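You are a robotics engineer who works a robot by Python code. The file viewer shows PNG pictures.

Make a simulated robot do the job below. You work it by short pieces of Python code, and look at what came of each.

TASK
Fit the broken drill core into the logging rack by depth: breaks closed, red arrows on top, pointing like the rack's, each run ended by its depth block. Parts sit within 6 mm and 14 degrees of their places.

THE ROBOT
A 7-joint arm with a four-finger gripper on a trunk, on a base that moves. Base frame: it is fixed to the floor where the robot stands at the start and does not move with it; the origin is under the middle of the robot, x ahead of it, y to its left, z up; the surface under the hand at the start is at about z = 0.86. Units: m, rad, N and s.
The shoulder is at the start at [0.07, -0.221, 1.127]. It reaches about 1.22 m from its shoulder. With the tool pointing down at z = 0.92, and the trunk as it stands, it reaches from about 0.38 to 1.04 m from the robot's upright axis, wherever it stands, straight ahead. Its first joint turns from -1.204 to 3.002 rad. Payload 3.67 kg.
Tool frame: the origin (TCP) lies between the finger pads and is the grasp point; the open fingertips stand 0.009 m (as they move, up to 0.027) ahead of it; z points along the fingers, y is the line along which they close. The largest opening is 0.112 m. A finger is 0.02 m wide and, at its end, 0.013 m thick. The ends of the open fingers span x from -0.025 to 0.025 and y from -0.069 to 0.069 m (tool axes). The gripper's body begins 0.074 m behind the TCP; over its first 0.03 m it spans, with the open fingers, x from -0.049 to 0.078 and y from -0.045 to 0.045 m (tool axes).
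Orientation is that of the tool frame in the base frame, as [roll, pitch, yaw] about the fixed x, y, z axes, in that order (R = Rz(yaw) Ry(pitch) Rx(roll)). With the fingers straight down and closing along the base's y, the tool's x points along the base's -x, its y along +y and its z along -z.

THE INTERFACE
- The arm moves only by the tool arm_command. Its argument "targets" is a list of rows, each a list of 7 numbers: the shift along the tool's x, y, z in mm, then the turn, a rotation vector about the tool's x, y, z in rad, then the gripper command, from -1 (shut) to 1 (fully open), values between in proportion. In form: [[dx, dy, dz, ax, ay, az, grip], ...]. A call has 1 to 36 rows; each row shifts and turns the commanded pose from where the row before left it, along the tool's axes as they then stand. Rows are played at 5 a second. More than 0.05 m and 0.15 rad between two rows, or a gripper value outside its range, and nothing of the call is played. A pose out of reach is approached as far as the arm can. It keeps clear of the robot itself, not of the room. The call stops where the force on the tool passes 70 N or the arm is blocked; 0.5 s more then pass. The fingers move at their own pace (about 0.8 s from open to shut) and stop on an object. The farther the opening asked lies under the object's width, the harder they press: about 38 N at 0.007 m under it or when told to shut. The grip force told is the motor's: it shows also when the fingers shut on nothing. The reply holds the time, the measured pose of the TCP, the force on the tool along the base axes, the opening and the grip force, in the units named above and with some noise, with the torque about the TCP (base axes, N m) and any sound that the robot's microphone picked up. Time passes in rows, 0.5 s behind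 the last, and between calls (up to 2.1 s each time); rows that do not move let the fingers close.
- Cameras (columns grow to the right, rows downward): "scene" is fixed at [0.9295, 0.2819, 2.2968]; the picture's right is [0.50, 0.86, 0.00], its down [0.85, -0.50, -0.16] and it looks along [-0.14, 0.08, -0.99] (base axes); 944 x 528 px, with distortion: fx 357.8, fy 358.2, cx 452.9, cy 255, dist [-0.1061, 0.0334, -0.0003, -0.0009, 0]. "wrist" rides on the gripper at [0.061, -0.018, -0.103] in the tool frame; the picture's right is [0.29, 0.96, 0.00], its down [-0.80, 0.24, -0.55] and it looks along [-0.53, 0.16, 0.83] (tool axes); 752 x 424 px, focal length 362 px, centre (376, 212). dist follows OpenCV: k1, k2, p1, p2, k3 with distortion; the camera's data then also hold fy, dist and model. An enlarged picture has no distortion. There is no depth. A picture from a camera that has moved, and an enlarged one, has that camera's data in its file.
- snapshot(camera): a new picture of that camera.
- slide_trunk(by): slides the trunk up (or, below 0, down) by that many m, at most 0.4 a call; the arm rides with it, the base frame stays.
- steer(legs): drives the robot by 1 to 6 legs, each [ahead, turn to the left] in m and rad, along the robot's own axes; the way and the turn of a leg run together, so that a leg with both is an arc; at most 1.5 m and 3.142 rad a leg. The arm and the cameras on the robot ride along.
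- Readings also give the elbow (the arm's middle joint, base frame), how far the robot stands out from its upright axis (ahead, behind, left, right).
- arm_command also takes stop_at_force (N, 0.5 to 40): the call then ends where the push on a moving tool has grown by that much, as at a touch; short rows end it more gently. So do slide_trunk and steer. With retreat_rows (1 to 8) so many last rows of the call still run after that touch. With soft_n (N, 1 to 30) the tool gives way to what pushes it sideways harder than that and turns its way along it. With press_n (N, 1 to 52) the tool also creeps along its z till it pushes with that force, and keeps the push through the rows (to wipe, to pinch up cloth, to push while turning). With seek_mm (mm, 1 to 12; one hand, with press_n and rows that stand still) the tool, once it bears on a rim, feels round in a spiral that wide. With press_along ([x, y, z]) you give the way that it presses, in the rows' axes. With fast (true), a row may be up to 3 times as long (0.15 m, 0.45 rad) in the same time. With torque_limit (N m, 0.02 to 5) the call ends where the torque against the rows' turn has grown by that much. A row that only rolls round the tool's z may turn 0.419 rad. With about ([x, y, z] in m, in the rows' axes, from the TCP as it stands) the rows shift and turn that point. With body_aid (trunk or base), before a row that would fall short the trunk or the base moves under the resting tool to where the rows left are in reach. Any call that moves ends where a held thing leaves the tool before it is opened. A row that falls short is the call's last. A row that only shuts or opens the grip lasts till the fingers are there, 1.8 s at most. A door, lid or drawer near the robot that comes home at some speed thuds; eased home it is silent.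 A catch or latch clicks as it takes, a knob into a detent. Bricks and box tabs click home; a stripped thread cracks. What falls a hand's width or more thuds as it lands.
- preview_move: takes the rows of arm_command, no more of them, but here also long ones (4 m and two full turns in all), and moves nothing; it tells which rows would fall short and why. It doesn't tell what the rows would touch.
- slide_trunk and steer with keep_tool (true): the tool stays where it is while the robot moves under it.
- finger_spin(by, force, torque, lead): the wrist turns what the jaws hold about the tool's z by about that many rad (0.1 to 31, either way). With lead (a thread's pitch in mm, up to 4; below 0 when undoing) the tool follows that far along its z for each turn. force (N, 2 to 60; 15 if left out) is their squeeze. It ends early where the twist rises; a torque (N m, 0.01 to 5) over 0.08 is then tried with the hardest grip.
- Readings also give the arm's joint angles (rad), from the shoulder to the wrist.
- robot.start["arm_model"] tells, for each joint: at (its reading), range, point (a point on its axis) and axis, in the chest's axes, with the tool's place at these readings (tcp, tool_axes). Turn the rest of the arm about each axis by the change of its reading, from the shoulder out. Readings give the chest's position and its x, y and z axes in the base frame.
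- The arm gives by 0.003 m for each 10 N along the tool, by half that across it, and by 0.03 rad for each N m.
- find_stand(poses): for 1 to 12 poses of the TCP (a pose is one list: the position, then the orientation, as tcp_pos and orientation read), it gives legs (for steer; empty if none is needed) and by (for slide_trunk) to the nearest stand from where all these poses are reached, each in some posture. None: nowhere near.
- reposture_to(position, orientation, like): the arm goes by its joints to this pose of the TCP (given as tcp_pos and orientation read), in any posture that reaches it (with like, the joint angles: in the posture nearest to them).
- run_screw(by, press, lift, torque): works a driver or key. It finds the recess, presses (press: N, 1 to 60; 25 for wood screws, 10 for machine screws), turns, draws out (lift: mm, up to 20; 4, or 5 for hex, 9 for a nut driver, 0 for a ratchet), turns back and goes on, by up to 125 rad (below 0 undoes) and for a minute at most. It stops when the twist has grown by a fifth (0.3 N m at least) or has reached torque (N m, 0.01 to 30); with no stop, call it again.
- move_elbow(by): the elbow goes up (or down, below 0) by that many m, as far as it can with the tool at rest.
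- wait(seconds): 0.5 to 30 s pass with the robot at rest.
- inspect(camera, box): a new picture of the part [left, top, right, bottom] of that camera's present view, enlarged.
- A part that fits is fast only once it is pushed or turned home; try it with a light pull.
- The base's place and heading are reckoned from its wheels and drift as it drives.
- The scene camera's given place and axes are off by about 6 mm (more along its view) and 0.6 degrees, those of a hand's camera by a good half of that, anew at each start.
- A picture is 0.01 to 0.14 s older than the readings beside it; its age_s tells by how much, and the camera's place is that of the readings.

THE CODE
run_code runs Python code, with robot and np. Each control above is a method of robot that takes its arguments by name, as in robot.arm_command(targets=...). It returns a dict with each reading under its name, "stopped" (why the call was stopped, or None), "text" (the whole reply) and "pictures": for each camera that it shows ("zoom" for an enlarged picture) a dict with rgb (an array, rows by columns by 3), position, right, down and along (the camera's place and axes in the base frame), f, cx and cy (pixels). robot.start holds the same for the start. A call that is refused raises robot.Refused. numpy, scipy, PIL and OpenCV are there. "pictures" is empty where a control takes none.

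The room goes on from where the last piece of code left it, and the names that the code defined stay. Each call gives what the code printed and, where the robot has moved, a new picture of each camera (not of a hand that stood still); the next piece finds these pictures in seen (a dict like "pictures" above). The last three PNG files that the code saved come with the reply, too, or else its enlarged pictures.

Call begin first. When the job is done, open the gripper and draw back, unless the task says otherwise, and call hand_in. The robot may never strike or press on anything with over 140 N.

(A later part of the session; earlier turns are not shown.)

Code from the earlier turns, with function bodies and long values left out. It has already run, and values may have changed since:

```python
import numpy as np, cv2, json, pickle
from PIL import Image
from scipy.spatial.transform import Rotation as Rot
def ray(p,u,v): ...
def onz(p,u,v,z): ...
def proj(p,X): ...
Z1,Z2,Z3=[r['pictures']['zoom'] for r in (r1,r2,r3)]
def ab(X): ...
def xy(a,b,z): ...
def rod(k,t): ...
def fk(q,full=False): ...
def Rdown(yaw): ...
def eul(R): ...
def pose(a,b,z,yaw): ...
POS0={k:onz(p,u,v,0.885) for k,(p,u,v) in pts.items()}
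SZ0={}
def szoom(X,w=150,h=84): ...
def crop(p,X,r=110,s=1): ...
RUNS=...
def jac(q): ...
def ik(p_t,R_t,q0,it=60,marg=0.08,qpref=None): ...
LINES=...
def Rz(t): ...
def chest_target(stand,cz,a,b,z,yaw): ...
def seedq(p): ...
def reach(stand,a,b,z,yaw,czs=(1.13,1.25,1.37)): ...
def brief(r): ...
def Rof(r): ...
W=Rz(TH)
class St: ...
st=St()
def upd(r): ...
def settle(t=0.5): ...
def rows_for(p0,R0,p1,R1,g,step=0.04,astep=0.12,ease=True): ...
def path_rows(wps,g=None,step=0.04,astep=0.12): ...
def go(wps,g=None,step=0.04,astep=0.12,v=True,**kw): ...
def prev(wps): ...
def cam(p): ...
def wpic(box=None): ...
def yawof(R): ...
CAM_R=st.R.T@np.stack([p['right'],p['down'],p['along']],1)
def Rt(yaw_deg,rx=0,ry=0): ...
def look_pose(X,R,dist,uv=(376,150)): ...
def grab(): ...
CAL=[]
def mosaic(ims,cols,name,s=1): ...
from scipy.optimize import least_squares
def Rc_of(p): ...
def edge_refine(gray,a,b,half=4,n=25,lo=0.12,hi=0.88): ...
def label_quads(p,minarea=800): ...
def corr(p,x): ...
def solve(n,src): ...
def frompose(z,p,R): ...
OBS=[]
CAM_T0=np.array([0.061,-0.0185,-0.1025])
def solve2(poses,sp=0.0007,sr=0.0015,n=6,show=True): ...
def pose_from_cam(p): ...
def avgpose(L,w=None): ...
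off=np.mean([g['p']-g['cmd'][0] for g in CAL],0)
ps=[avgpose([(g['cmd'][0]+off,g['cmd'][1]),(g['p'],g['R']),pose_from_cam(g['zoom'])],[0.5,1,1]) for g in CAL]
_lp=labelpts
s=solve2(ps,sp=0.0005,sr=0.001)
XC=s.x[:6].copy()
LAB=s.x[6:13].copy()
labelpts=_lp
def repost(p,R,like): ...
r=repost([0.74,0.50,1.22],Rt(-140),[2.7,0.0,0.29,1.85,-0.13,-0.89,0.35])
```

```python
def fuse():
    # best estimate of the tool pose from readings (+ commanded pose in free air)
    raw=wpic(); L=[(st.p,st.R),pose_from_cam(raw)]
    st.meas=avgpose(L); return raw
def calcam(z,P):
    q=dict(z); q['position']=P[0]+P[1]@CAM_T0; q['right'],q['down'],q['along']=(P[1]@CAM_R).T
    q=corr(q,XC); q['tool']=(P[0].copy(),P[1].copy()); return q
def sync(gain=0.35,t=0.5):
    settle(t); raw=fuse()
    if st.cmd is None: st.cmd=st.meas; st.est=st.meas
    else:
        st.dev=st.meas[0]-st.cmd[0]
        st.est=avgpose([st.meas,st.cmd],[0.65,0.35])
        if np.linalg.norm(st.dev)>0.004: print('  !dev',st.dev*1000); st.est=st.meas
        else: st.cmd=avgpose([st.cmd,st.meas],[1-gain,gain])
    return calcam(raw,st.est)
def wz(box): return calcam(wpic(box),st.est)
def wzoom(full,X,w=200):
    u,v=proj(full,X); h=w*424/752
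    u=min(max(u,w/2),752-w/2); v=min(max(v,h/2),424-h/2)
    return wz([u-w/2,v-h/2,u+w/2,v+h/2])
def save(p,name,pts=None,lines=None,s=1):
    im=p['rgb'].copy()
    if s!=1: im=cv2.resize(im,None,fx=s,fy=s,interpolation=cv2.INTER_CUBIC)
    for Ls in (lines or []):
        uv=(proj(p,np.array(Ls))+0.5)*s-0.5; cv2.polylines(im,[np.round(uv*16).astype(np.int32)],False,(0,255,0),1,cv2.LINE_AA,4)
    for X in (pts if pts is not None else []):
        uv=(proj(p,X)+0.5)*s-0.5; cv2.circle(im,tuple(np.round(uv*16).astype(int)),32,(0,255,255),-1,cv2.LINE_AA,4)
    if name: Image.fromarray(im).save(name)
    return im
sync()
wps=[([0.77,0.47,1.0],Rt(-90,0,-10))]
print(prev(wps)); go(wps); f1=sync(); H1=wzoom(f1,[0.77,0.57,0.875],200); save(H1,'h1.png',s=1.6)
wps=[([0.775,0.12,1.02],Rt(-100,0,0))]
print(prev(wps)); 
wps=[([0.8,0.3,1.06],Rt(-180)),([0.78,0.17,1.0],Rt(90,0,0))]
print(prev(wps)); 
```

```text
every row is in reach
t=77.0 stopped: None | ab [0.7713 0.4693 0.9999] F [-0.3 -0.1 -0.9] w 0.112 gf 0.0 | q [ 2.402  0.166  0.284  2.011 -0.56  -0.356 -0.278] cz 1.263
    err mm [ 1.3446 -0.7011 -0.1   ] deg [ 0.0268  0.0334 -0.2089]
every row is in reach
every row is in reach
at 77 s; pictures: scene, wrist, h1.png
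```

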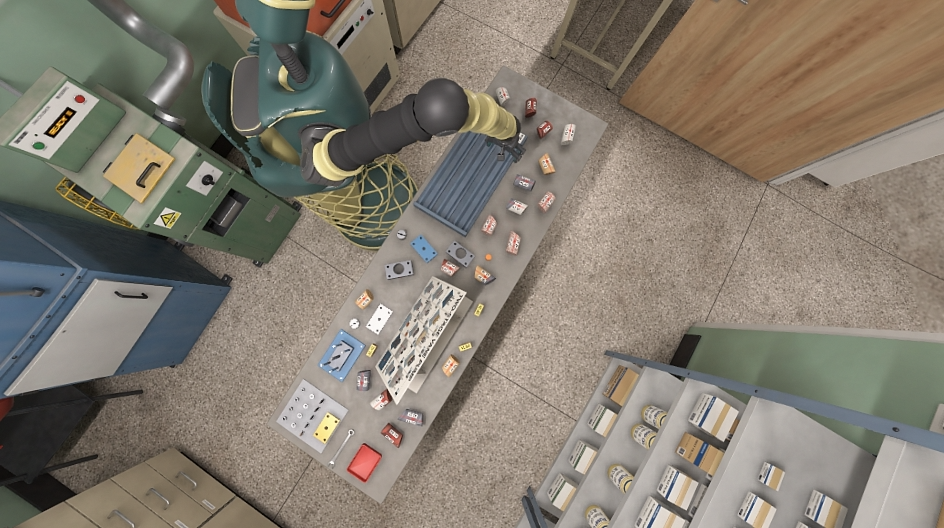

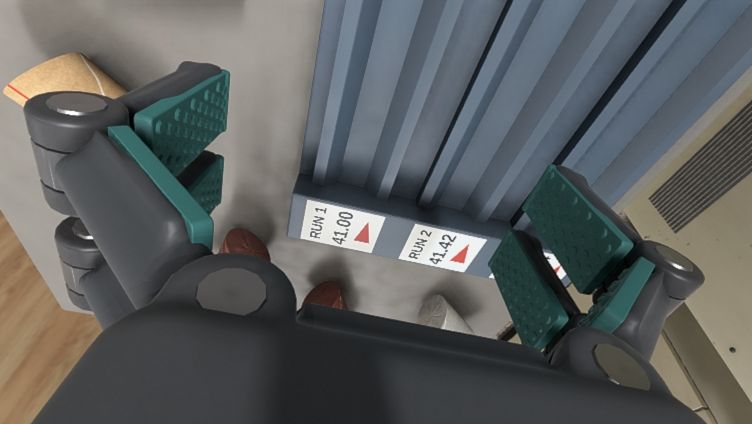

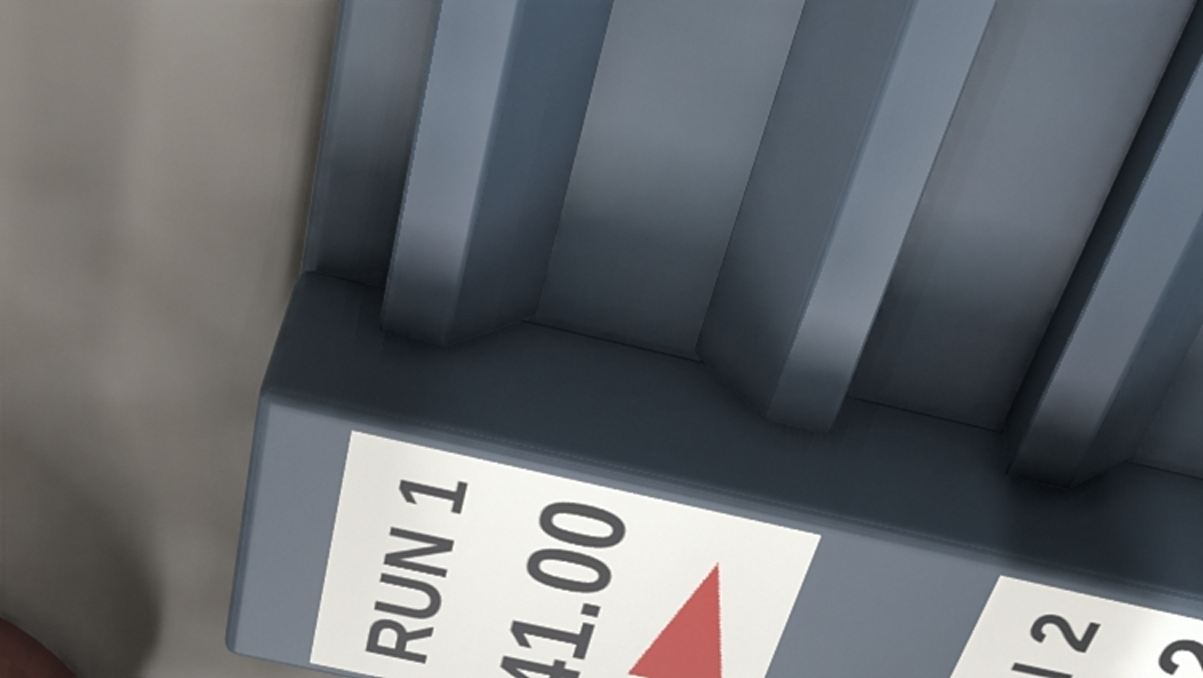

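```python
def onplane(p,u,v,X0,n):
    o,d=ray(p,u,v); return o+d*((X0-o)@n)/(d@n)
def px(u,v,s): return (u+0.5)/s-0.5,(v+0.5)/s-0.5
RK0=LAB[:3].copy(); RKy=LAB[3]
def torack(X): return Rz(-RKy)@(np.array(X)-[RK0[0],RK0[1],0])
for uv in [(351,431),(821,535),(310,662),(265,393),(229,650),(700,489),(1100,580)]: print('top',torack(onz(H1,*px(*uv,1.6),0.8977)))
n=Rz(RKy)@np.array([0,1,0])
for uv in [(305,271),(381,329),(446,344),(540,321),(699,359),(768,417),(833,430),(850,398),(1005,430),(1008,473),(1073,487),(1134,463)]:
    print(torack(onplane(H1,*px(*uv,1.6),RK0-0.025*n,n)))
wps=[([0.8,0.3,1.06],Rt(-180)),([0.78,0.15,1.0],Rt(90,0,0))]
go(wps); f2=sync(); H2=wzoom(f2,[0.76,0.11,0.875],300); save(H2,'h2.png',s=1.6)
```

```text
top [ 0.1134 -0.0227  0.8977]
top [ 0.0532 -0.023   0.8977]
top [0.1132 0.0212 0.8977]
top [ 0.1243 -0.0257  0.8977]
top [0.1242 0.0222 0.8977]
top [ 0.0699 -0.0261  0.8977]
top [ 0.0168 -0.0261  0.8977]
[ 0.1244 -0.025   0.8724]
[ 0.1131 -0.025   0.8803]
[ 0.1046 -0.025   0.8802]
[ 0.0933 -0.025   0.8713]
[ 0.0715 -0.025   0.8714]
[ 0.0616 -0.025   0.8798]
[ 0.0526 -0.025   0.8794]
[ 0.0504 -0.025   0.8721]
[ 0.0283 -0.025   0.8711]
[ 0.0282 -0.025   0.8798]
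[ 0.0189 -0.025   0.8796]
[ 0.0095 -0.025   0.8717]
t=83.8 stopped: None | ab [0.7788 0.1498 0.9997] F [ 0.3  0.1 -0.8] w 0.112 gf 0.0 | q [ 2.562  0.038 -0.358  2.368  0.667 -0.265  1.288] cz 1.262
    err mm [-1.1654 -0.1774 -0.3   ] deg [ 0.1144 -0.0915 -0.2489]
at 84 s; pictures: scene, wrist, h2.png
```

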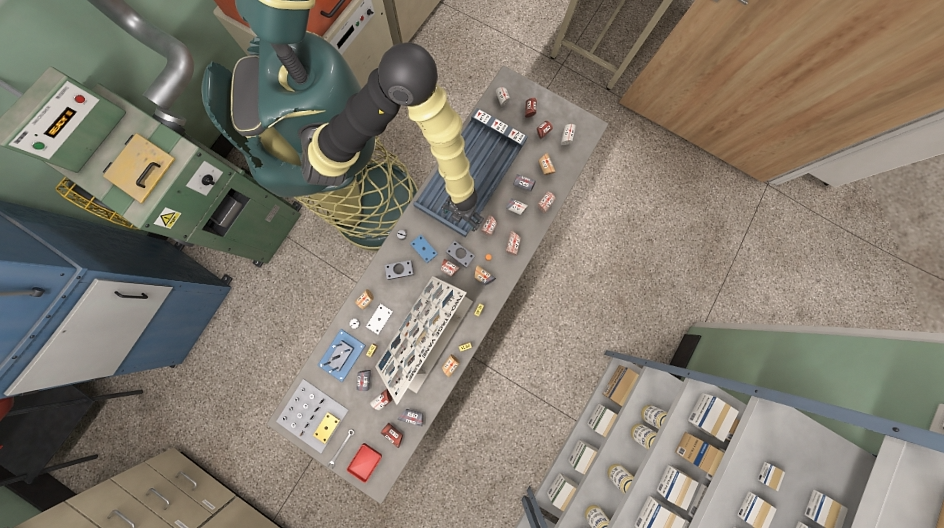

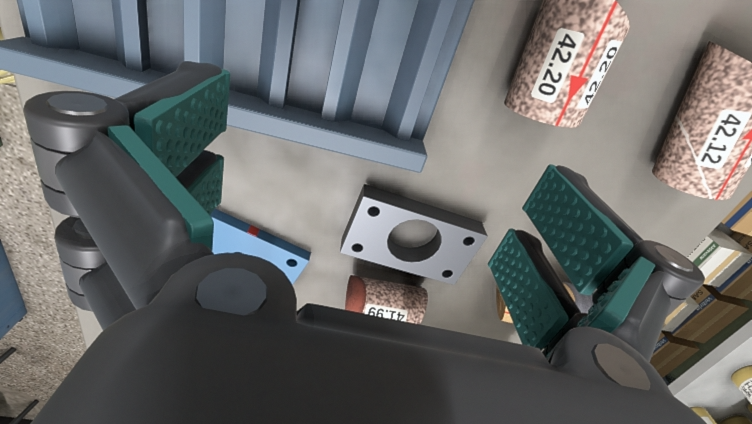

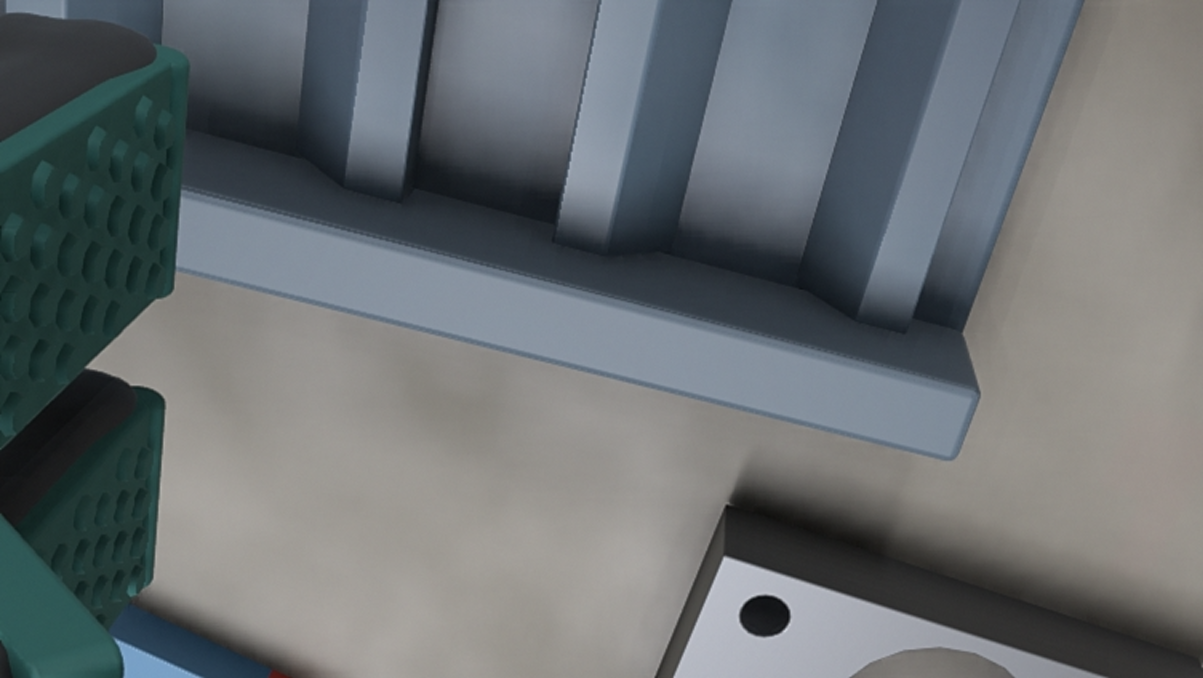

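```python
for z in (0.870,0.8712):
  print(z)
  for uv in [(305,158),(414,188),(674,255),(803,288),(962,331),(732,0),(877,0)]: print(' floor',torack(onz(H2,*px(*uv,1.6),z)))
for uv in [(345,187),(402,201),(553,241),(608,255),(858,318),(906,333),(601,0),(654,0),(963,0),(1019,0)]: print('rail',torack(onz(H2,*px(*uv,1.6),0.8795)))
for uv in [(980,395),(953,460),(400,238),(400,322)]: print('top',torack(onz(H2,*px(*uv,1.6),0.8977)),torack(onz(H2,*px(*uv,1.6),0.89)))
for uv in [(612,0),(805,0)]: print('H1 floor',torack(onz(H1,*px(*uv,1.6),0.8712)))
```

```text
0.87
 floor [ 0.0116 -0.4705  0.87  ]
 floor [ 0.0294 -0.4708  0.87  ]
 floor [ 0.0735 -0.4706  0.87  ]
 floor [ 0.0962 -0.4704  0.87  ]
 floor [ 0.1252 -0.4707  0.87  ]
 floor [ 0.0728 -0.4287  0.87  ]
 floor [ 0.0944 -0.4228  0.87  ]
0.8712
 floor [ 0.0119 -0.4701  0.8712]
 floor [ 0.0296 -0.4703  0.8712]
 floor [ 0.0734 -0.4701  0.8712]
 floor [ 0.096  -0.47    0.8712]
 floor [ 0.1249 -0.4702  0.8712]
 floor [ 0.0728 -0.4285  0.8712]
 floor [ 0.0943 -0.4226  0.8712]
rail [ 0.0203 -0.4701  0.8795]
rail [ 0.0293 -0.4699  0.8795]
rail [ 0.0537 -0.47    0.8795]
rail [ 0.0628 -0.47    0.8795]
rail [ 0.1053 -0.4696  0.8795]
rail [ 0.1139 -0.47    0.8795]
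rail [ 0.0539 -0.4321  0.8795]
rail [ 0.0614 -0.43    0.8795]
rail [ 0.1056 -0.4179  0.8795]
rail [ 0.1136 -0.4157  0.8795]
top [ 0.1247 -0.4701  0.8977] [ 0.1269 -0.4732  0.89  ]
top [ 0.1244 -0.4822  0.8977] [ 0.1265 -0.4858  0.89  ]
top [ 0.0327 -0.4688  0.8977] [ 0.0314 -0.4719  0.89  ]
top [ 0.0343 -0.482   0.8977] [ 0.0332 -0.4856  0.89  ]
H1 floor [ 0.0943 -0.0747  0.8712]
H1 floor [ 0.0726 -0.0811  0.8712]
at 84 s; pictures: none, as the robot has not moved
```

```python
W_old=W.copy()
O=W_old@(np.r_[RK0[:2],0]+Rz(RKy)@np.array([0,-0.025,0])); W=W_old@Rz(RKy)
def ab(X): return W.T@(np.asarray(X,float)-O)
def tobase(X): return W@np.asarray(X,float)+O
def upd(r):
    st.r=r; st.p=ab(r['tcp_pos']); st.R=W.T@Rof(r); return r
def cam(p):
    q=dict(p); q['position']=ab(p['position'])
    for k in ('right','down','along'): q[k]=W.T@np.array(p[k])
    return q
def repost(p,R,like):
    r=upd(robot.reposture_to(position=[float(x) for x in tobase(p)],orientation=[float(x) for x in eul(W@R)],like=[float(x) for x in like])); st.cmd=None; brief(r); return r
st.cmd=(ab(W_old@st.cmd[0]),W.T@W_old@st.cmd[1])
LABP=labelpts([0,0.025,0.8977,0,0.084,0.0602,0.0442])
sync(); print(st.cmd[0],st.meas[0])
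print('robot',ab(np.r_[st.r['robot x, y, heading'][:2],0]))
wps=[([0.13,-0.45,1.2],Rt(130)),([0.2,-0.7,1.2],Rt(130,0,10))]
print(prev(wps)); go(wps); V1=sync()
SV={}
SV[1]=V1
wps=[([0.2,-1.0,1.2],Rt(120,0,10))]
print(prev(wps))
save(V1,'v1.png',s=1.6);
```

```text
[ 0.0855 -0.4221  0.9997] [ 0.0851 -0.4219  0.9995]
robot [-0.5291 -0.4318  0.    ]
every row is in reach
t=88.2 stopped: None | ab [ 0.1982 -0.7     1.2006] F [ 0.4 -0.2  0.2] w 0.112 gf 0.0 | q [ 2.737  0.171 -1.033  1.997  0.414 -0.991  0.232] cz 1.263
    err mm [-1.775 -0.042  0.6  ] deg [ 0.0143  0.2029 -0.0028]
every row is in reach
at 89 s; pictures: scene, wrist, v1.png
```

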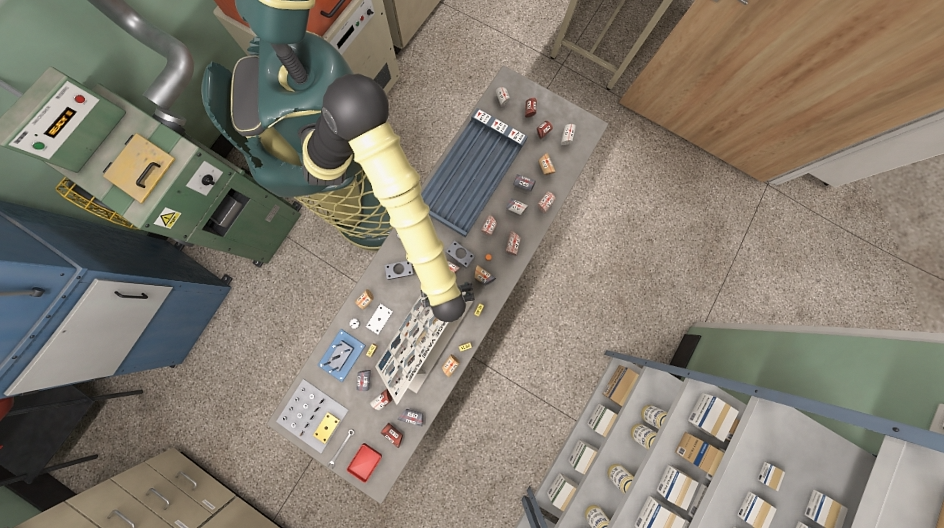

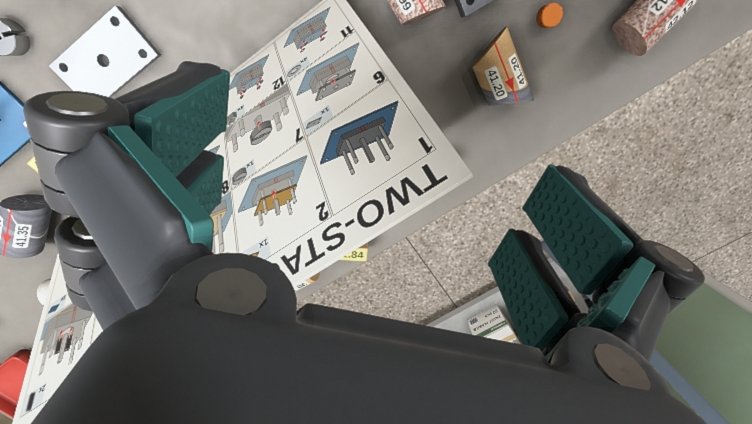

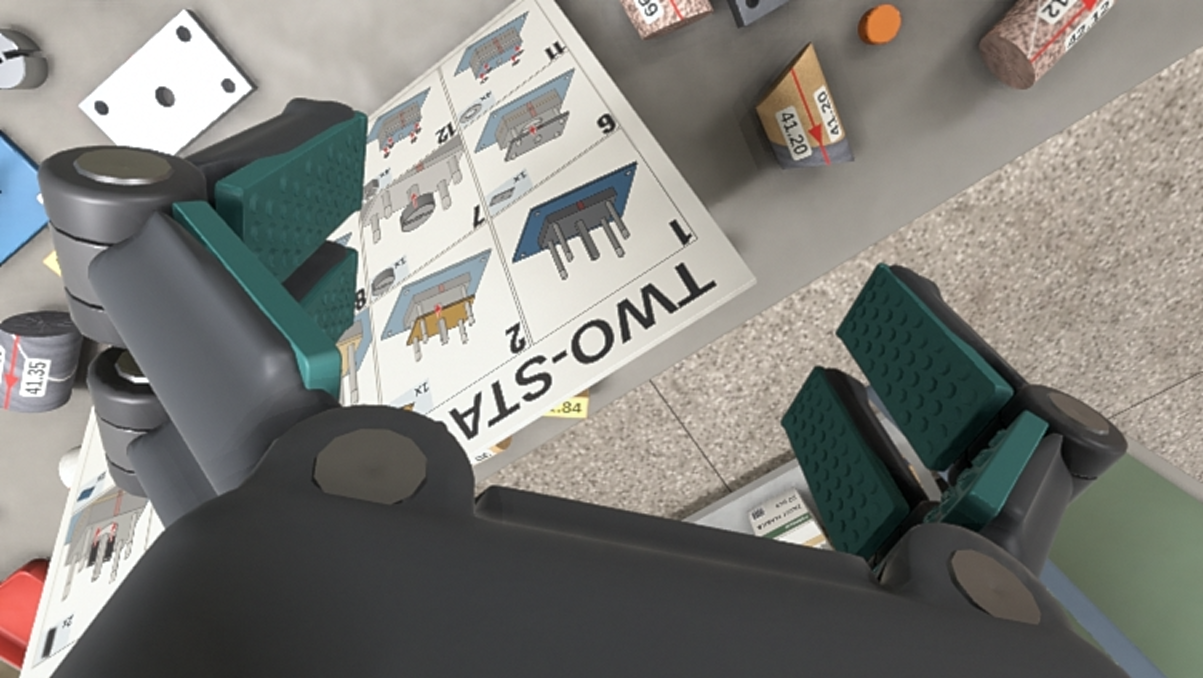

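```python
wps=[([0.15,-0.75,1.2],Rt(140,0,25))]
print(prev(wps)); go(wps); V2=sync(); save(V2,'v2.png',s=1.6)
wps=[([0.2,-1.10,1.2],Rt(120,0,10))]
t=prev(wps); print(t)
if t.startswith('every'):
    go(wps); V3=sync(); save(V3,'v3.png',s=1.6)
```

```text
every row is in reach
t=89.9 stopped: None | ab [ 0.1493 -0.7497  1.1991] F [ 0.2  0.5 -0.3] w 0.112 gf 0.0 | q [ 2.717  0.265 -1.145  1.948  0.365 -1.248 -0.04 ] cz 1.263
    err mm [-0.7309  0.2705 -0.9   ] deg [-0.2201 -0.2141 -0.0451]
every row is in reach
t=92.9 stopped: None | ab [ 0.2027 -1.1066  1.1966] F [-1.1 -0.5  0.7] w 0.112 gf 0.0 | q [ 2.676  0.651 -1.566  1.436  0.501 -1.279 -0.098] cz 1.263
    err mm [ 2.7409 -6.5908 -3.4   ] deg [0.2688 0.3896 0.1528]
at 93 s; pictures: scene, wrist, v2.png, v3.png
```

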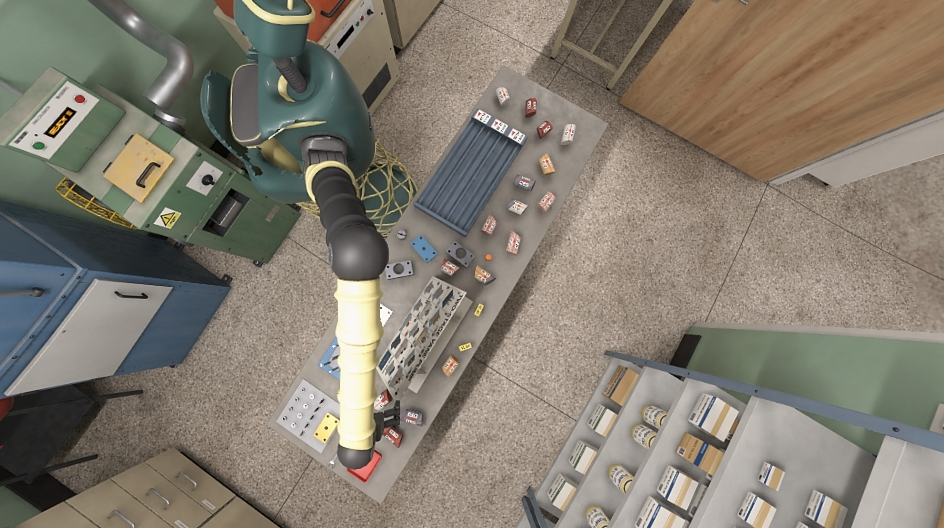

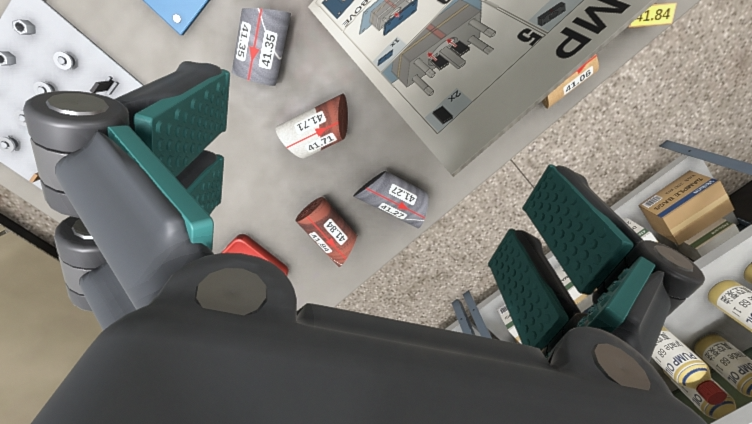

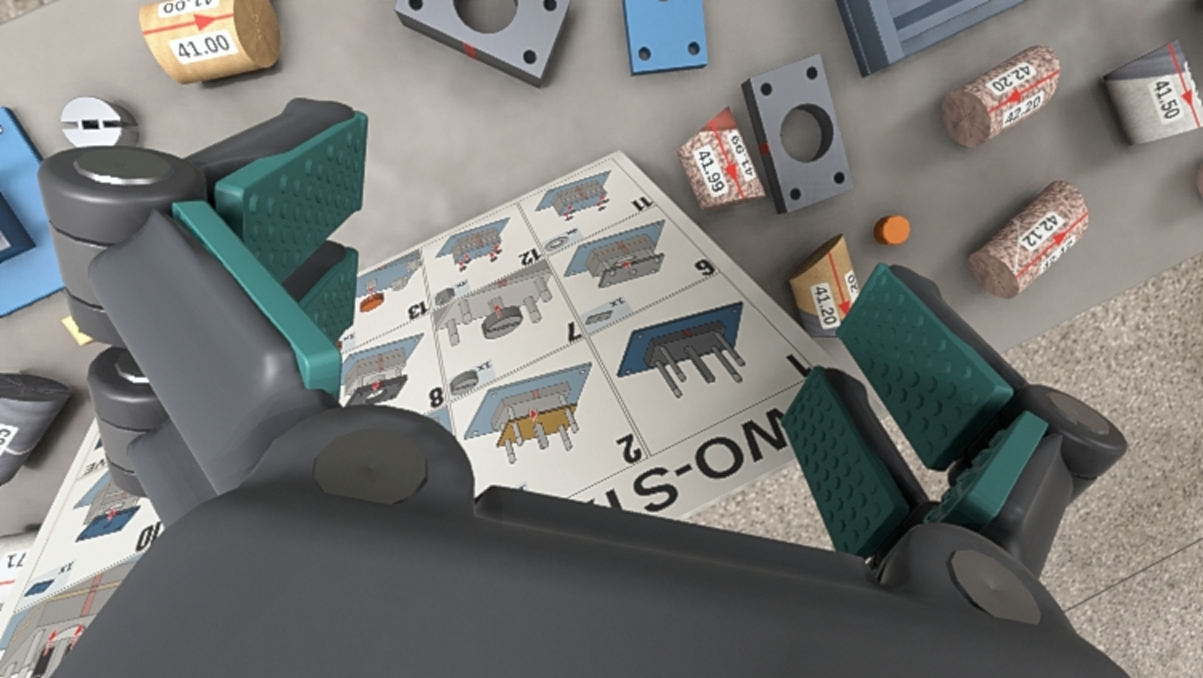

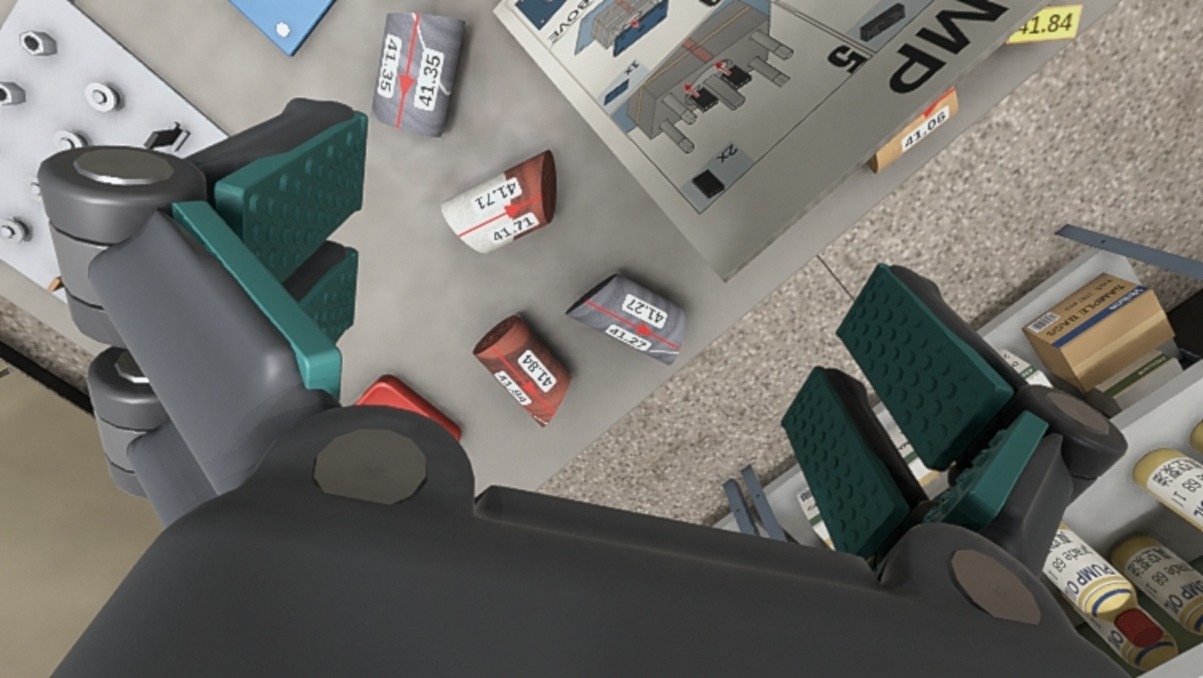

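```python
def tri(obs):
    M=np.zeros((3,3));b=np.zeros(3)
    for p,uv in obs:
        o,d=ray(p,*uv); P=np.eye(3)-np.outer(d,d); M+=P; b+=P@o
    X=np.linalg.solve(M,b); return X
SLAB=robot.inspect(camera='scene',box=[425,85,575,169])['pictures']['zoom']
Qs=label_quads(SLAB,400); print(len(Qs))
# scene camera: rigid correction in the frame it was first expressed in
W_s,O_s=W.copy(),O.copy()
def scam0(p):
    q=dict(p); q['position']=W_s.T@(np.array(p['position'])-O_s)
    for k in ('right','down','along'): q[k]=W_s.T@np.array(p[k])
    return q
cor=[]
for Q in Qs:
    X=np.array([onz(scam0(SLAB),*c,0.8977) for c in Q]); m=X.mean(0); li=int(round((m[0]-0.025)/0.084))+1; print(m,li)
    for c,x in zip(Q,X): cor.append((SLAB,c,LABP[li*4+(x[0]>m[0])*2+(x[1]>m[1])]))
def lineuv(k):
    for run in RUNS:
        if k in run: j=run.index(k)
    c=proj(SZ0[k],POS0[k]); o=np.array([(j%4)*340,(j//4)*340])
    return [(np.array(e)-o)/1.7-100+c for e in LINES[k]]
for k,V,E in [('41.71',V3,[(459,235),(541,202)]),('41.27',V3,[(581,299),(681,350)]),('41.35',V3,[(416,16),(401,128)]),('41.00',V2,[(141,33),(235,16)]),('42.20',V2,[(986,112),(1059,70)]),('42.12',V2,[(1015,280),(1088,213)]),('41.20',V1,[(793,70),(829,164)])]:
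    for uv,e in zip(lineuv(k),E): cor.append((SZ0[k],uv,onz(V,*px(*e,1.6),0.9076)))
def scorr(p,x):
    q=scam0(p); R=Rz(x[6]); 
    for k in ('position','right','down','along'): q[k]=R@q[k]
    q['position']=q['position']+[x[7],x[8],0]
    return corr(q,x[:6])
def res(x): return np.concatenate([(proj(scorr(p,x),X)-uv)/(0.5 if p is SLAB else 2.0) for p,uv,X in cor]+[x[:3]/0.008,x[3:6]/0.01,[x[6]/0.03,x[7]/0.03,x[8]/0.03]])
s=least_squares(res,np.zeros(9),loss='soft_l1',x_scale='jac'); XS=s.x; print(XS); print(np.round(s.fun[:-9].reshape(-1,2),1).tolist())
def scam(p): return scorr(p,XS)
SIGN=np.array([tri([(scam(Z2),(415,279)),(V2,px(620,151,1.6))]),tri([(scam(Z2),(526,332)),(V1,px(755,283,1.6))]),tri([(scam(Z3),(526,221)),(V3,px(726,282,1.6))]),tri([(scam(Z3),(470,126)),(V3,px(494,10,1.6))])]); print(SIGN)
PC={}
for k in LINES:
    E=[onz(scam(SZ0[k]),*uv,0.9076) for uv in lineuv(k)]; d=E[1]-E[0]
    PC[k]=dict(c=(E[0]+E[1])/2,yaw=np.arctan2(d[1],d[0]),L=np.linalg.norm(d)); print(k,PC[k]['c'],'%.1f %.4f'%(np.degrees(PC[k]['yaw']),PC[k]['L']))
```

```text
3
[0.1094 0.0089 0.8977] 2
[0.0253 0.0104 0.8977] 1
[-0.0587  0.0119  0.8977] 0
[-0.0004 -0.001   0.0032  0.0011 -0.0028 -0.0022  0.0164 -0.0188  0.0158]
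[[-0.2, -0.1], [0.4, -0.0], [0.3, 0.1], [-0.0, 0.0], [-0.0, 0.2], [-0.1, 0.0], [0.5, 0.1], [0.2, -0.0], [-0.5, 0.1], [-0.3, 0.0], [-0.1, -0.1], [0.0, -0.1], [0.1, -1.1], [0.8, 2.3], [-3.4, -1.5], [0.9, 0.2], [-1.0, 0.3], [1.4, -1.1], [-2.3, 0.8], [-0.9, 0.3], [-24.0, 43.2], [20.2, -42.3], [-0.5, 2.0], [-0.5, -0.6], [1.2, -1.0], [0.4, -0.7]]
[[ 0.0954 -0.6619  0.8591]
 [ 0.2469 -0.6631  1.1254]
 [ 0.2469 -1.082   1.1241]
 [ 0.1025 -1.0795  0.907 ]]
41.00 [-0.0791 -0.8873  0.9076] 78.3 0.0552
41.06 [ 0.3411 -0.9222  0.9076] 85.9 0.0598
41.12 [ 0.2584 -0.0178  0.9076] 141.4 0.0795
41.20 [ 0.2661 -0.5591  0.9076] -3.5 0.0690
41.27 [ 0.318  -1.1609  0.9076] 17.3 0.0841
41.35 [ 0.0875 -1.1461  0.9076] -61.8 0.0690
41.42 [ 0.2123 -0.1357  0.9076] 11.1 0.0756
41.50 [ 0.237  -0.2429  0.9076] 7.8 0.0713
41.57 [-0.0605  0.1661  0.9076] -42.5 0.0611
41.63 [0.269  0.1591 0.9076] 106.2 0.0782
41.71 [ 0.189  -1.1724  0.9076] 70.9 0.0650
41.78 [0.1671 0.1202 0.9076] 73.4 0.0656
41.84 [ 0.291  -1.2563  0.9076] -6.8 0.0769
41.92 [0.0702 0.184  0.9076] 116.0 0.0672
41.99 [ 0.1375 -0.6028  0.9076] 1.4 0.0598
42.05 [ 0.3337 -0.1603  0.9076] 84.3 0.0709
42.12 [ 0.3064 -0.3843  0.9076] 106.8 0.0746
42.20 [ 0.186  -0.3714  0.9076] -85.4 0.0628
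at 93 s; pictures: 174_zoom.png
```

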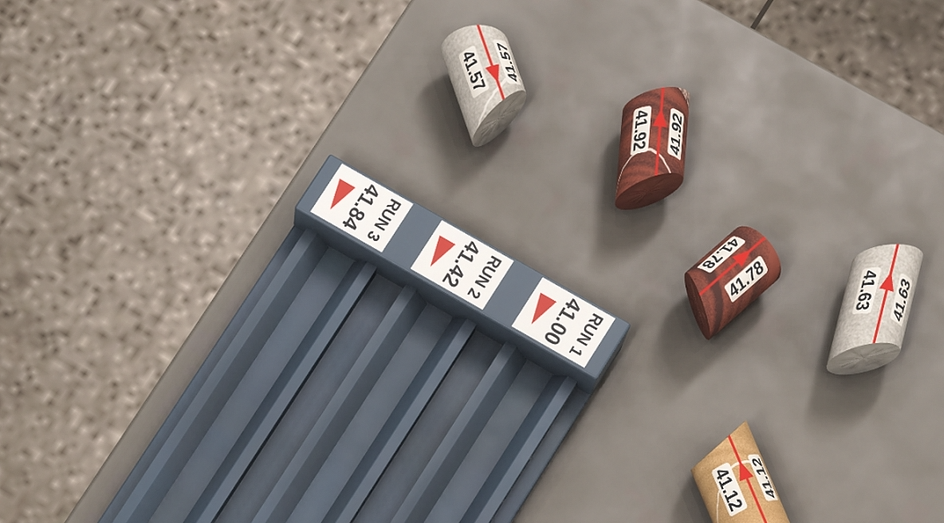

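```python
SIGN[0,2]=0.86; SIGN[3]=[0.0954,-1.082,0.86]
uu,vv=np.meshgrid(np.linspace(0,1,32),np.linspace(0,1,43))
SIGNP=(SIGN[0]+uu[...,None]*(SIGN[1]-SIGN[0])+vv[...,None]*(SIGN[3]-SIGN[0])).reshape(-1,3)
def chest(r=None):
    r=r or st.r; return ab(r['chest position']),W.T@np.array(r['chest axes']).T
def armpts(q=None,ch=None):
    q=np.array(st.r['joint angles']) if q is None else q; c,Rc=ch or chest()
    p,R,ps,axs=fk(q,True); return ps@Rc.T+c,Rc@p+c,Rc@R
def segd(P,a,b):
    t=np.clip((P-a)@(b-a)/((b-a)@(b-a)),0,1); return np.linalg.norm(P-a-t[:,None]*(b-a),axis=1).min()
def boxd(P,p,R,lo,hi):
    X=(P-p)@R; return np.linalg.norm(np.maximum(np.maximum(np.array(lo)-X,X-np.array(hi)),0),axis=1).min()
def clear(q=None,ch=None):
    ps,p,R=armpts(q,ch)
    fa0=ps[4]+(ps[4]-ps[5])*0.45
    return dict(upper=round(segd(SIGNP,ps[1],ps[3])-0.06,3),fore=round(segd(SIGNP,fa0,ps[5])-0.046,3),wrist=round(segd(SIGNP,ps[5],p-R[:,2]*0.13)-0.048,3),body=round(boxd(SIGNP,p,R,[-0.05,-0.05,-0.15],[0.09,0.05,-0.06]),3))
def shoulder(): return armpts()[0][1]
def wrap(x): return (x+np.pi)%(2*np.pi)-np.pi
def relyaw(p,R):
    d=shoulder()-p; return wrap(yawof(R)-np.arctan2(d[1],d[0]))
def transit_wps(p1,R1,z=None,via=None):
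    p0,R0=st.cmd if st.cmd is not None else (st.p,st.R); p1=np.array(p1,float)
    z=max(p0[2],p1[2]) if z is None else z
    P=[np.r_[p0[:2],z]]+[np.r_[v,z] for v in (via or [])]+[np.r_[p1[:2],z]]
    dl=np.r_[0,np.cumsum([np.linalg.norm(P[i+1]-P[i])+1e-6 for i in range(len(P)-1)])]
    r0,r1=relyaw(p0,R0),relyaw(p1,R1); T0=Rdown(yawof(R0)).T@R0; T1=Rdown(yawof(R1)).T@R1
    rv=Rot.from_matrix(T0.T@T1).as_rotvec(); sh=shoulder()
    out=[] if abs(z-p0[2])<1e-3 else [(P[0],R0)]
    ts=sorted(set(list(dl[1:]/dl[-1])+list(np.linspace(0,1,int(abs(r1-r0)/1.2)+2)[1:])))
    for t in ts:
        p=np.array([np.interp(t*dl[-1],dl,[x[i] for x in P]) for i in range(3)]); d=sh-p
        out.append((p,Rdown(np.arctan2(d[1],d[0])+r0+(r1-r0)*t)@T0@Rot.from_rotvec(rv*t).as_matrix()))
    out[-1]=(out[-1][0],R1)
    if abs(z-p1[2])>1e-3: out.append((p1,R1))
    return out
def transit(p1,R1,z=None,via=None,step=0.03,astep=0.12,v=True):
    wps=transit_wps(p1,R1,z,via); t=prev(wps)
    if not t.startswith('every'): raise RuntimeError(t)
    r=go(wps,step=step,astep=astep,v=v)
    if r['stopped']: raise RuntimeError(r['text'])
    return r
print('shoulder',shoulder(),'tcp model',armpts()[1],st.p,clear())
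pc=PC['41.00']
transit([-0.079,-0.887,1.0],Rdown(pc['yaw']),z=1.2); F=sync(); print(clear())
P1=wzoom(F,[-0.079,-0.887,0.884],220); save(P1,'p1.png',s=1.5);
```

```text
shoulder [-0.3162 -0.5904  1.2584] tcp model [ 0.2004 -1.103   1.1996] [ 0.1988 -1.1027  1.1999] {'upper': np.float64(0.437), 'fore': np.float64(0.252), 'wrist': np.float64(0.161), 'body': np.float64(0.132)}
t=98.5 stopped: None | ab [-0.0783 -0.8875  1.0003] F [-0.2 -0.5 -0.2] w 0.112 gf 0.1 | q [ 2.684  0.522 -1.515  2.442  1.246 -0.454 -0.29 ] cz 1.262
    err mm [ 0.7302 -0.5382  0.3   ] deg [-0.0302 -0.1454 -0.0799]
{'upper': np.float64(0.474), 'fore': np.float64(0.286), 'wrist': np.float64(0.239), 'body': np.float64(0.194)}
at 99 s; pictures: scene, wrist, p1.png
```

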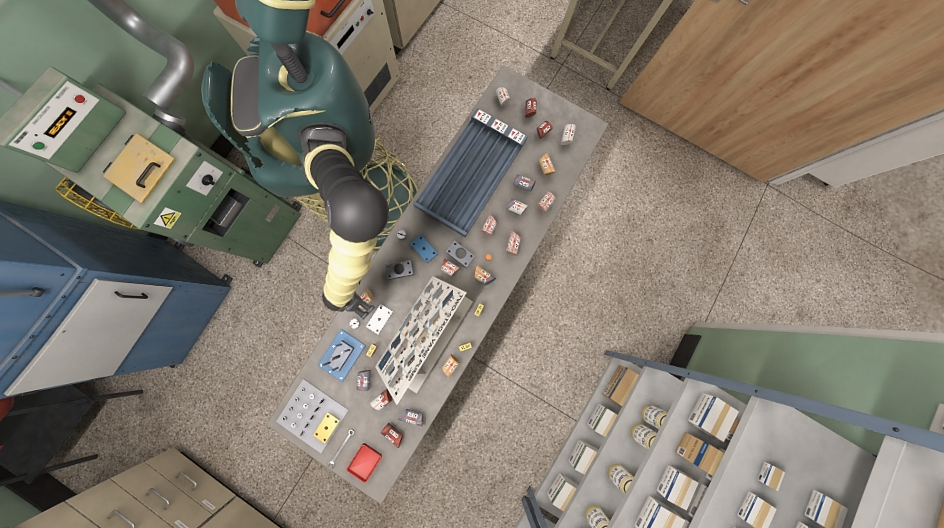

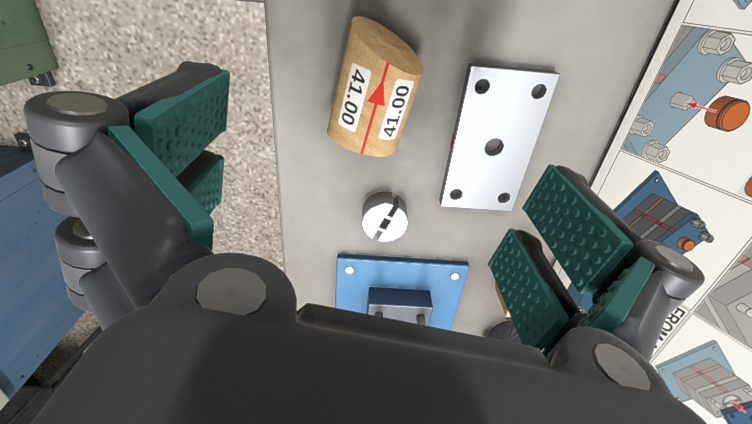

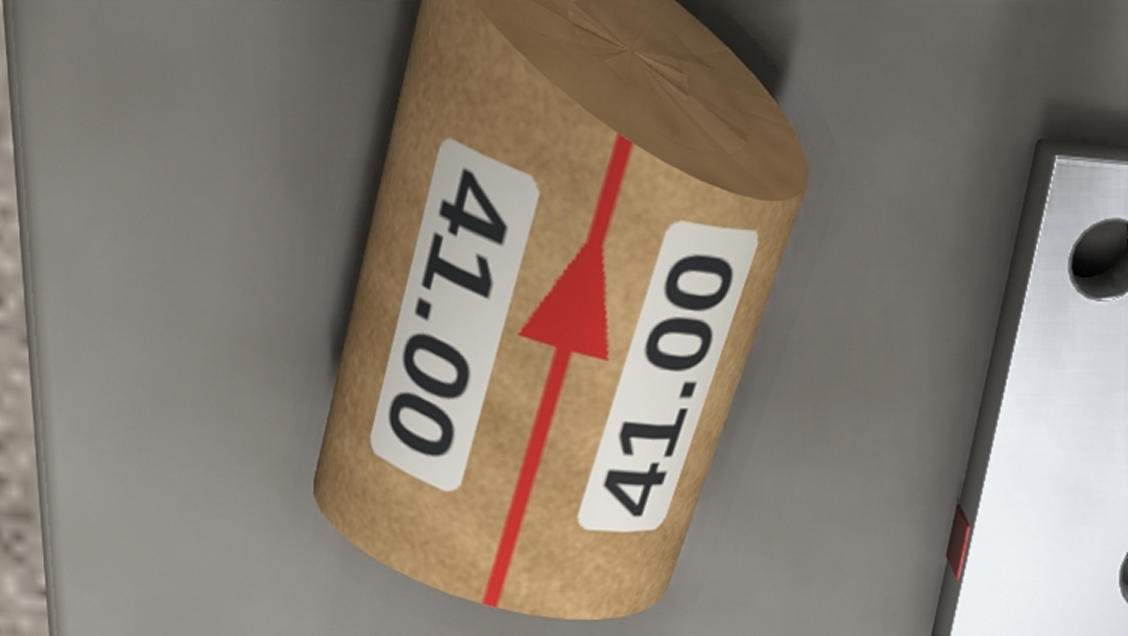

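```python
NAMES=['cx','cy','cz','yaw','pitch','roll','L','m0y','m0z','m1y','m1z','r']
def pR(v): return Rz(v[3])@rod(np.array([0,1.,0]),v[4])@rod(np.array([1.,0,0]),v[5])
def endx(v,e,th):
    y,z=v[11]*np.sin(th),v[11]*np.cos(th)
    return (-v[6]/2+v[7]*y+v[8]*z) if e==0 else (v[6]/2+v[9]*y+v[10]*z)
def surf(v,x,th): return np.stack([x,v[11]*np.sin(th)+0*x,v[11]*np.cos(th)+0*x],-1)@pR(v).T+v[:3]
def camang(v,p):
    c=pR(v).T@(p['position']-v[:3]); return c,np.arctan2(c[1],c[2]),np.arccos(v[11]/np.hypot(c[1],c[2]))
def featlist(v,p,use=('sil','rim0','rim1','line')):
    c,tc,da=camang(v,p); F=[]
    if 'sil' in use:
        for sg in (-1,1): F.append(('sil',sg,np.linspace(0.06,0.94,24)))
    for e in (0,1):
        if 'rim%d'%e not in use: continue
        th=np.linspace(-np.pi,np.pi,72,endpoint=False)
        face=(c[0]-((-v[6]/2+v[7]*c[1]+v[8]*c[2]) if e==0 else (v[6]/2+v[9]*c[1]+v[10]*c[2])))*(1 if e else -1)>0.02*np.linalg.norm(c)
        vis=np.abs(wrap(th-tc))<da-0.08
        if face and 'noface' not in use: vis|=np.abs(wrap(th-tc))>da+0.08
        F.append(('rim',e,th[vis]))
    if 'line' in use: F.append(('line',0,np.r_[np.linspace(0.06,0.48,14),np.linspace(0.85,0.95,5)]))
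    return F
def featpts(v,p,f,dt=0):
    kind,k,t=f; t=t+dt
    if kind=='rim': return surf(v,endx(v,k,t),t)
    th=0. if kind=='line' else camang(v,p)[1]+k*camang(v,p)[2]
    x0,x1=endx(v,0,th),endx(v,1,th); return surf(v,x0+(x1-x0)*t,th+0*t)
def prep(p):
    if 'blur' not in p:
        im=p['rgb'].astype(np.float32); im=np.sqrt(im*255)
        p['blur']=cv2.GaussianBlur(im,(0,0),1.0)
        r_=p['rgb'].astype(np.float32); p['red']=cv2.GaussianBlur((r_[...,0]-0.5*(r_[...,1]+r_[...,2]))*(r_[...,0]/(r_[...,1]+30)),(0,0),0.8)
def samp(im,P):
    return cv2.remap(im,P[...,0].astype(np.float32),P[...,1].astype(np.float32),cv2.INTER_LINEAR,borderMode=cv2.BORDER_REPLICATE)
def measure(v,p,rng_mm,use):
    prep(p); out=[]; sc=p['f']/((v[:3]-p['position'])@p['along'])/1000; H,Wd=p['rgb'].shape[:2]
    rng=max(2.0,rng_mm*sc); s=np.linspace(-rng-2,rng+2,int(4*(rng+2))+1); ds=s[1]-s[0]
    for f in featlist(v,p,use):
        if len(f[2])==0: continue
        U=proj(p,featpts(v,p,f)); T=proj(p,featpts(v,p,f,1e-3))-U; T/=np.linalg.norm(T,axis=1)[:,None]+1e-12; N=np.stack([-T[:,1],T[:,0]],1)
        ok=(U[:,0]>4)&(U[:,0]<Wd-5)&(U[:,1]>4)&(U[:,1]<H-5)
        if 'mask' in p: ok&=samp(p['mask'].astype(np.float32),U[None])[0]>0.99
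        if f[0]=='line':
            hw=max(1.0,0.75*sc); s2=np.linspace(-rng-3*hw,rng+3*hw,int(4*(rng+3*hw))+1); P=U[:,None]+s2[None,:,None]*N[:,None]
            g=samp(p['red'],P)-0.5*(samp(p['red'],P+2*hw*N[:,None])+samp(p['red'],P-2*hw*N[:,None]))
            g=cv2.GaussianBlur(g,(0,0),sigmaX=hw,sigmaY=0.01); ss=s2; thr=15; wn=hw
        else:
            P=U[:,None]+s[None,:,None]*N[:,None]; tl=max(1.0,0.7*sc)
            im=sum(samp(p['blur'],P+k*tl*T[:,None]) for k in (-1,-0.5,0,0.5,1))/5
            g=np.linalg.norm(np.gradient(im,ds,axis=1),axis=2); ss=s; thr=1.0; wn=1.2
        sco=np.sqrt(np.maximum(g,0))*np.exp(-0.5*(ss/rng)**2)*(np.abs(ss)<=rng)
        i=sco.argmax(1); off=np.zeros(len(U))
        for j in range(len(U)):
            m=np.abs(ss-ss[i[j]])<=wn; w=np.maximum(g[j,m],0)**3+1e-9; off[j]=w@ss[m]/w.sum()
        ok&=g[np.arange(len(U)),i]>thr
        if ok.any(): out.append(((f[0],f[1],f[2][ok]),(U+off[:,None]*N)[ok],N[ok],sc))
    return out
def fit(v0,pics,sig,rngs=(4,3,2,1.2,0.8,0.6),use=('sil','rim0','rim1','line'),prior=None,shift=None,wts=None):
    v=np.array(v0,float); sig=np.array(sig,float); prior=v.copy() if prior is None else np.array(prior,float); n=len(pics)
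    shift=[0]*n if shift is None else shift; D=np.zeros((n,3)); wts=wts or [1]*n
    def sh(p,d): q=dict(p); q['position']=p['position']+d; return q
    for p in pics: prep(p)
    for rg in rngs:
        M=[measure(v,sh(p,d),rg,use) for p,d in zip(pics,D)]; sg=max(0.15,rg/6)
        def res(x):
            vv=prior+x[:12]*sig; DD=x[12:].reshape(n,3)*np.array(shift)[:,None]; R=[]
            for p,d,m,w in zip(pics,DD,M,wts):
                q=sh(p,d)
                for f,U,N,sc in m:
                    e=((proj(q,featpts(vv,q,f))-U)*N).sum(1)/sc/sg; R.append(w*np.sign(e)*np.sqrt(np.log1p(e*e)))
            return np.concatenate(R+[x])
        x0=np.r_[(v-prior)/sig,(D/np.maximum(np.array(shift),1e-9)[:,None]).ravel()]
        s=least_squares(res,x0,max_nfev=15); v=prior+s.x[:12]*sig; D=s.x[12:].reshape(n,3)*np.array(shift)[:,None]
    info=[]
    for p,d,m in zip(pics,D,M):
        q=sh(p,d); p['shift']=d
        info.append(' '.join('%s%d:%d/%d'%(f[0],f[1],(np.abs(((proj(q,featpts(v,q,f))-U)*N).sum(1)/sc)<0.3).sum(),len(U)) for f,U,N,sc in m))
    return v,info
def vstr(v): return 'c %s yaw %.1f pitch %.1f roll %.1f L %.1f m0 (%.2f %.2f) m1 (%.2f %.2f) r %.2f'%(np.round(v[:3],4),*np.degrees(v[3:6]),v[6]*1000,*v[7:11],v[11]*1000)
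def overlay(p,vs,s=1,crop_r=None):
    q=dict(p); q['position']=p['position']+p.get('shift',0)
    im=p['rgb'].copy(); im=cv2.resize(im,None,fx=s,fy=s,interpolation=cv2.INTER_CUBIC) if s!=1 else im
    for v in vs:
        for f in featlist(v,q):
            for uv in (proj(q,featpts(v,q,f))+0.5)*s-0.5:
                if np.abs(uv).max()<1e4: cv2.circle(im,tuple(np.round(uv*16).astype(int)),20,(0,255,0) if f[0]!='line' else (0,255,255),-1,cv2.LINE_AA,4)
    if crop_r:
        u,w=(proj(q,vs[0][:3])+0.5)*s; im=cv2.warpAffine(im,np.array([[1,0,crop_r-round(u)],[0,1,crop_r-round(w)]],float),(2*crop_r,2*crop_r))
    return im
P1=wzoom(F,[-0.079,-0.887,0.884],290)
v0=np.r_[pc['c'][:2],0.884,pc['yaw'],0,0,0.06,0,0,0.4,-0.2,0.0238]
sig=[0.005,0.005,0.004,0.05,1e-5,0.2,0.005,0.3,0.3,0.3,0.3,0.002]
SS={k:scam(SZ0[k]) for k in SZ0}
v,info=fit(v0,[P1,SS['41.00']],sig,shift=[0,0.001]); print(vstr(v),info,SS['41.00']['shift'])
mosaic([overlay(P1,[v]),overlay(SS['41.00'],[v],2.5,212)],2,'fit.png')
```

```text
c [-0.0802 -0.8855  0.8835] yaw 78.7 pitch -0.0 roll 0.3 L 59.4 m0 (0.00 -0.00) m1 (0.28 -0.21) r 23.60 ['sil-1:24/24 sil1:24/24 rim0:31/31 rim1:62/62 line0:19/19', 'sil-1:21/24 sil1:9/24 rim0:34/34 rim1:61/69 line0:19/19'] [-0.0007 -0.0002  0.0002]
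at 99 s; pictures: fit.png
```

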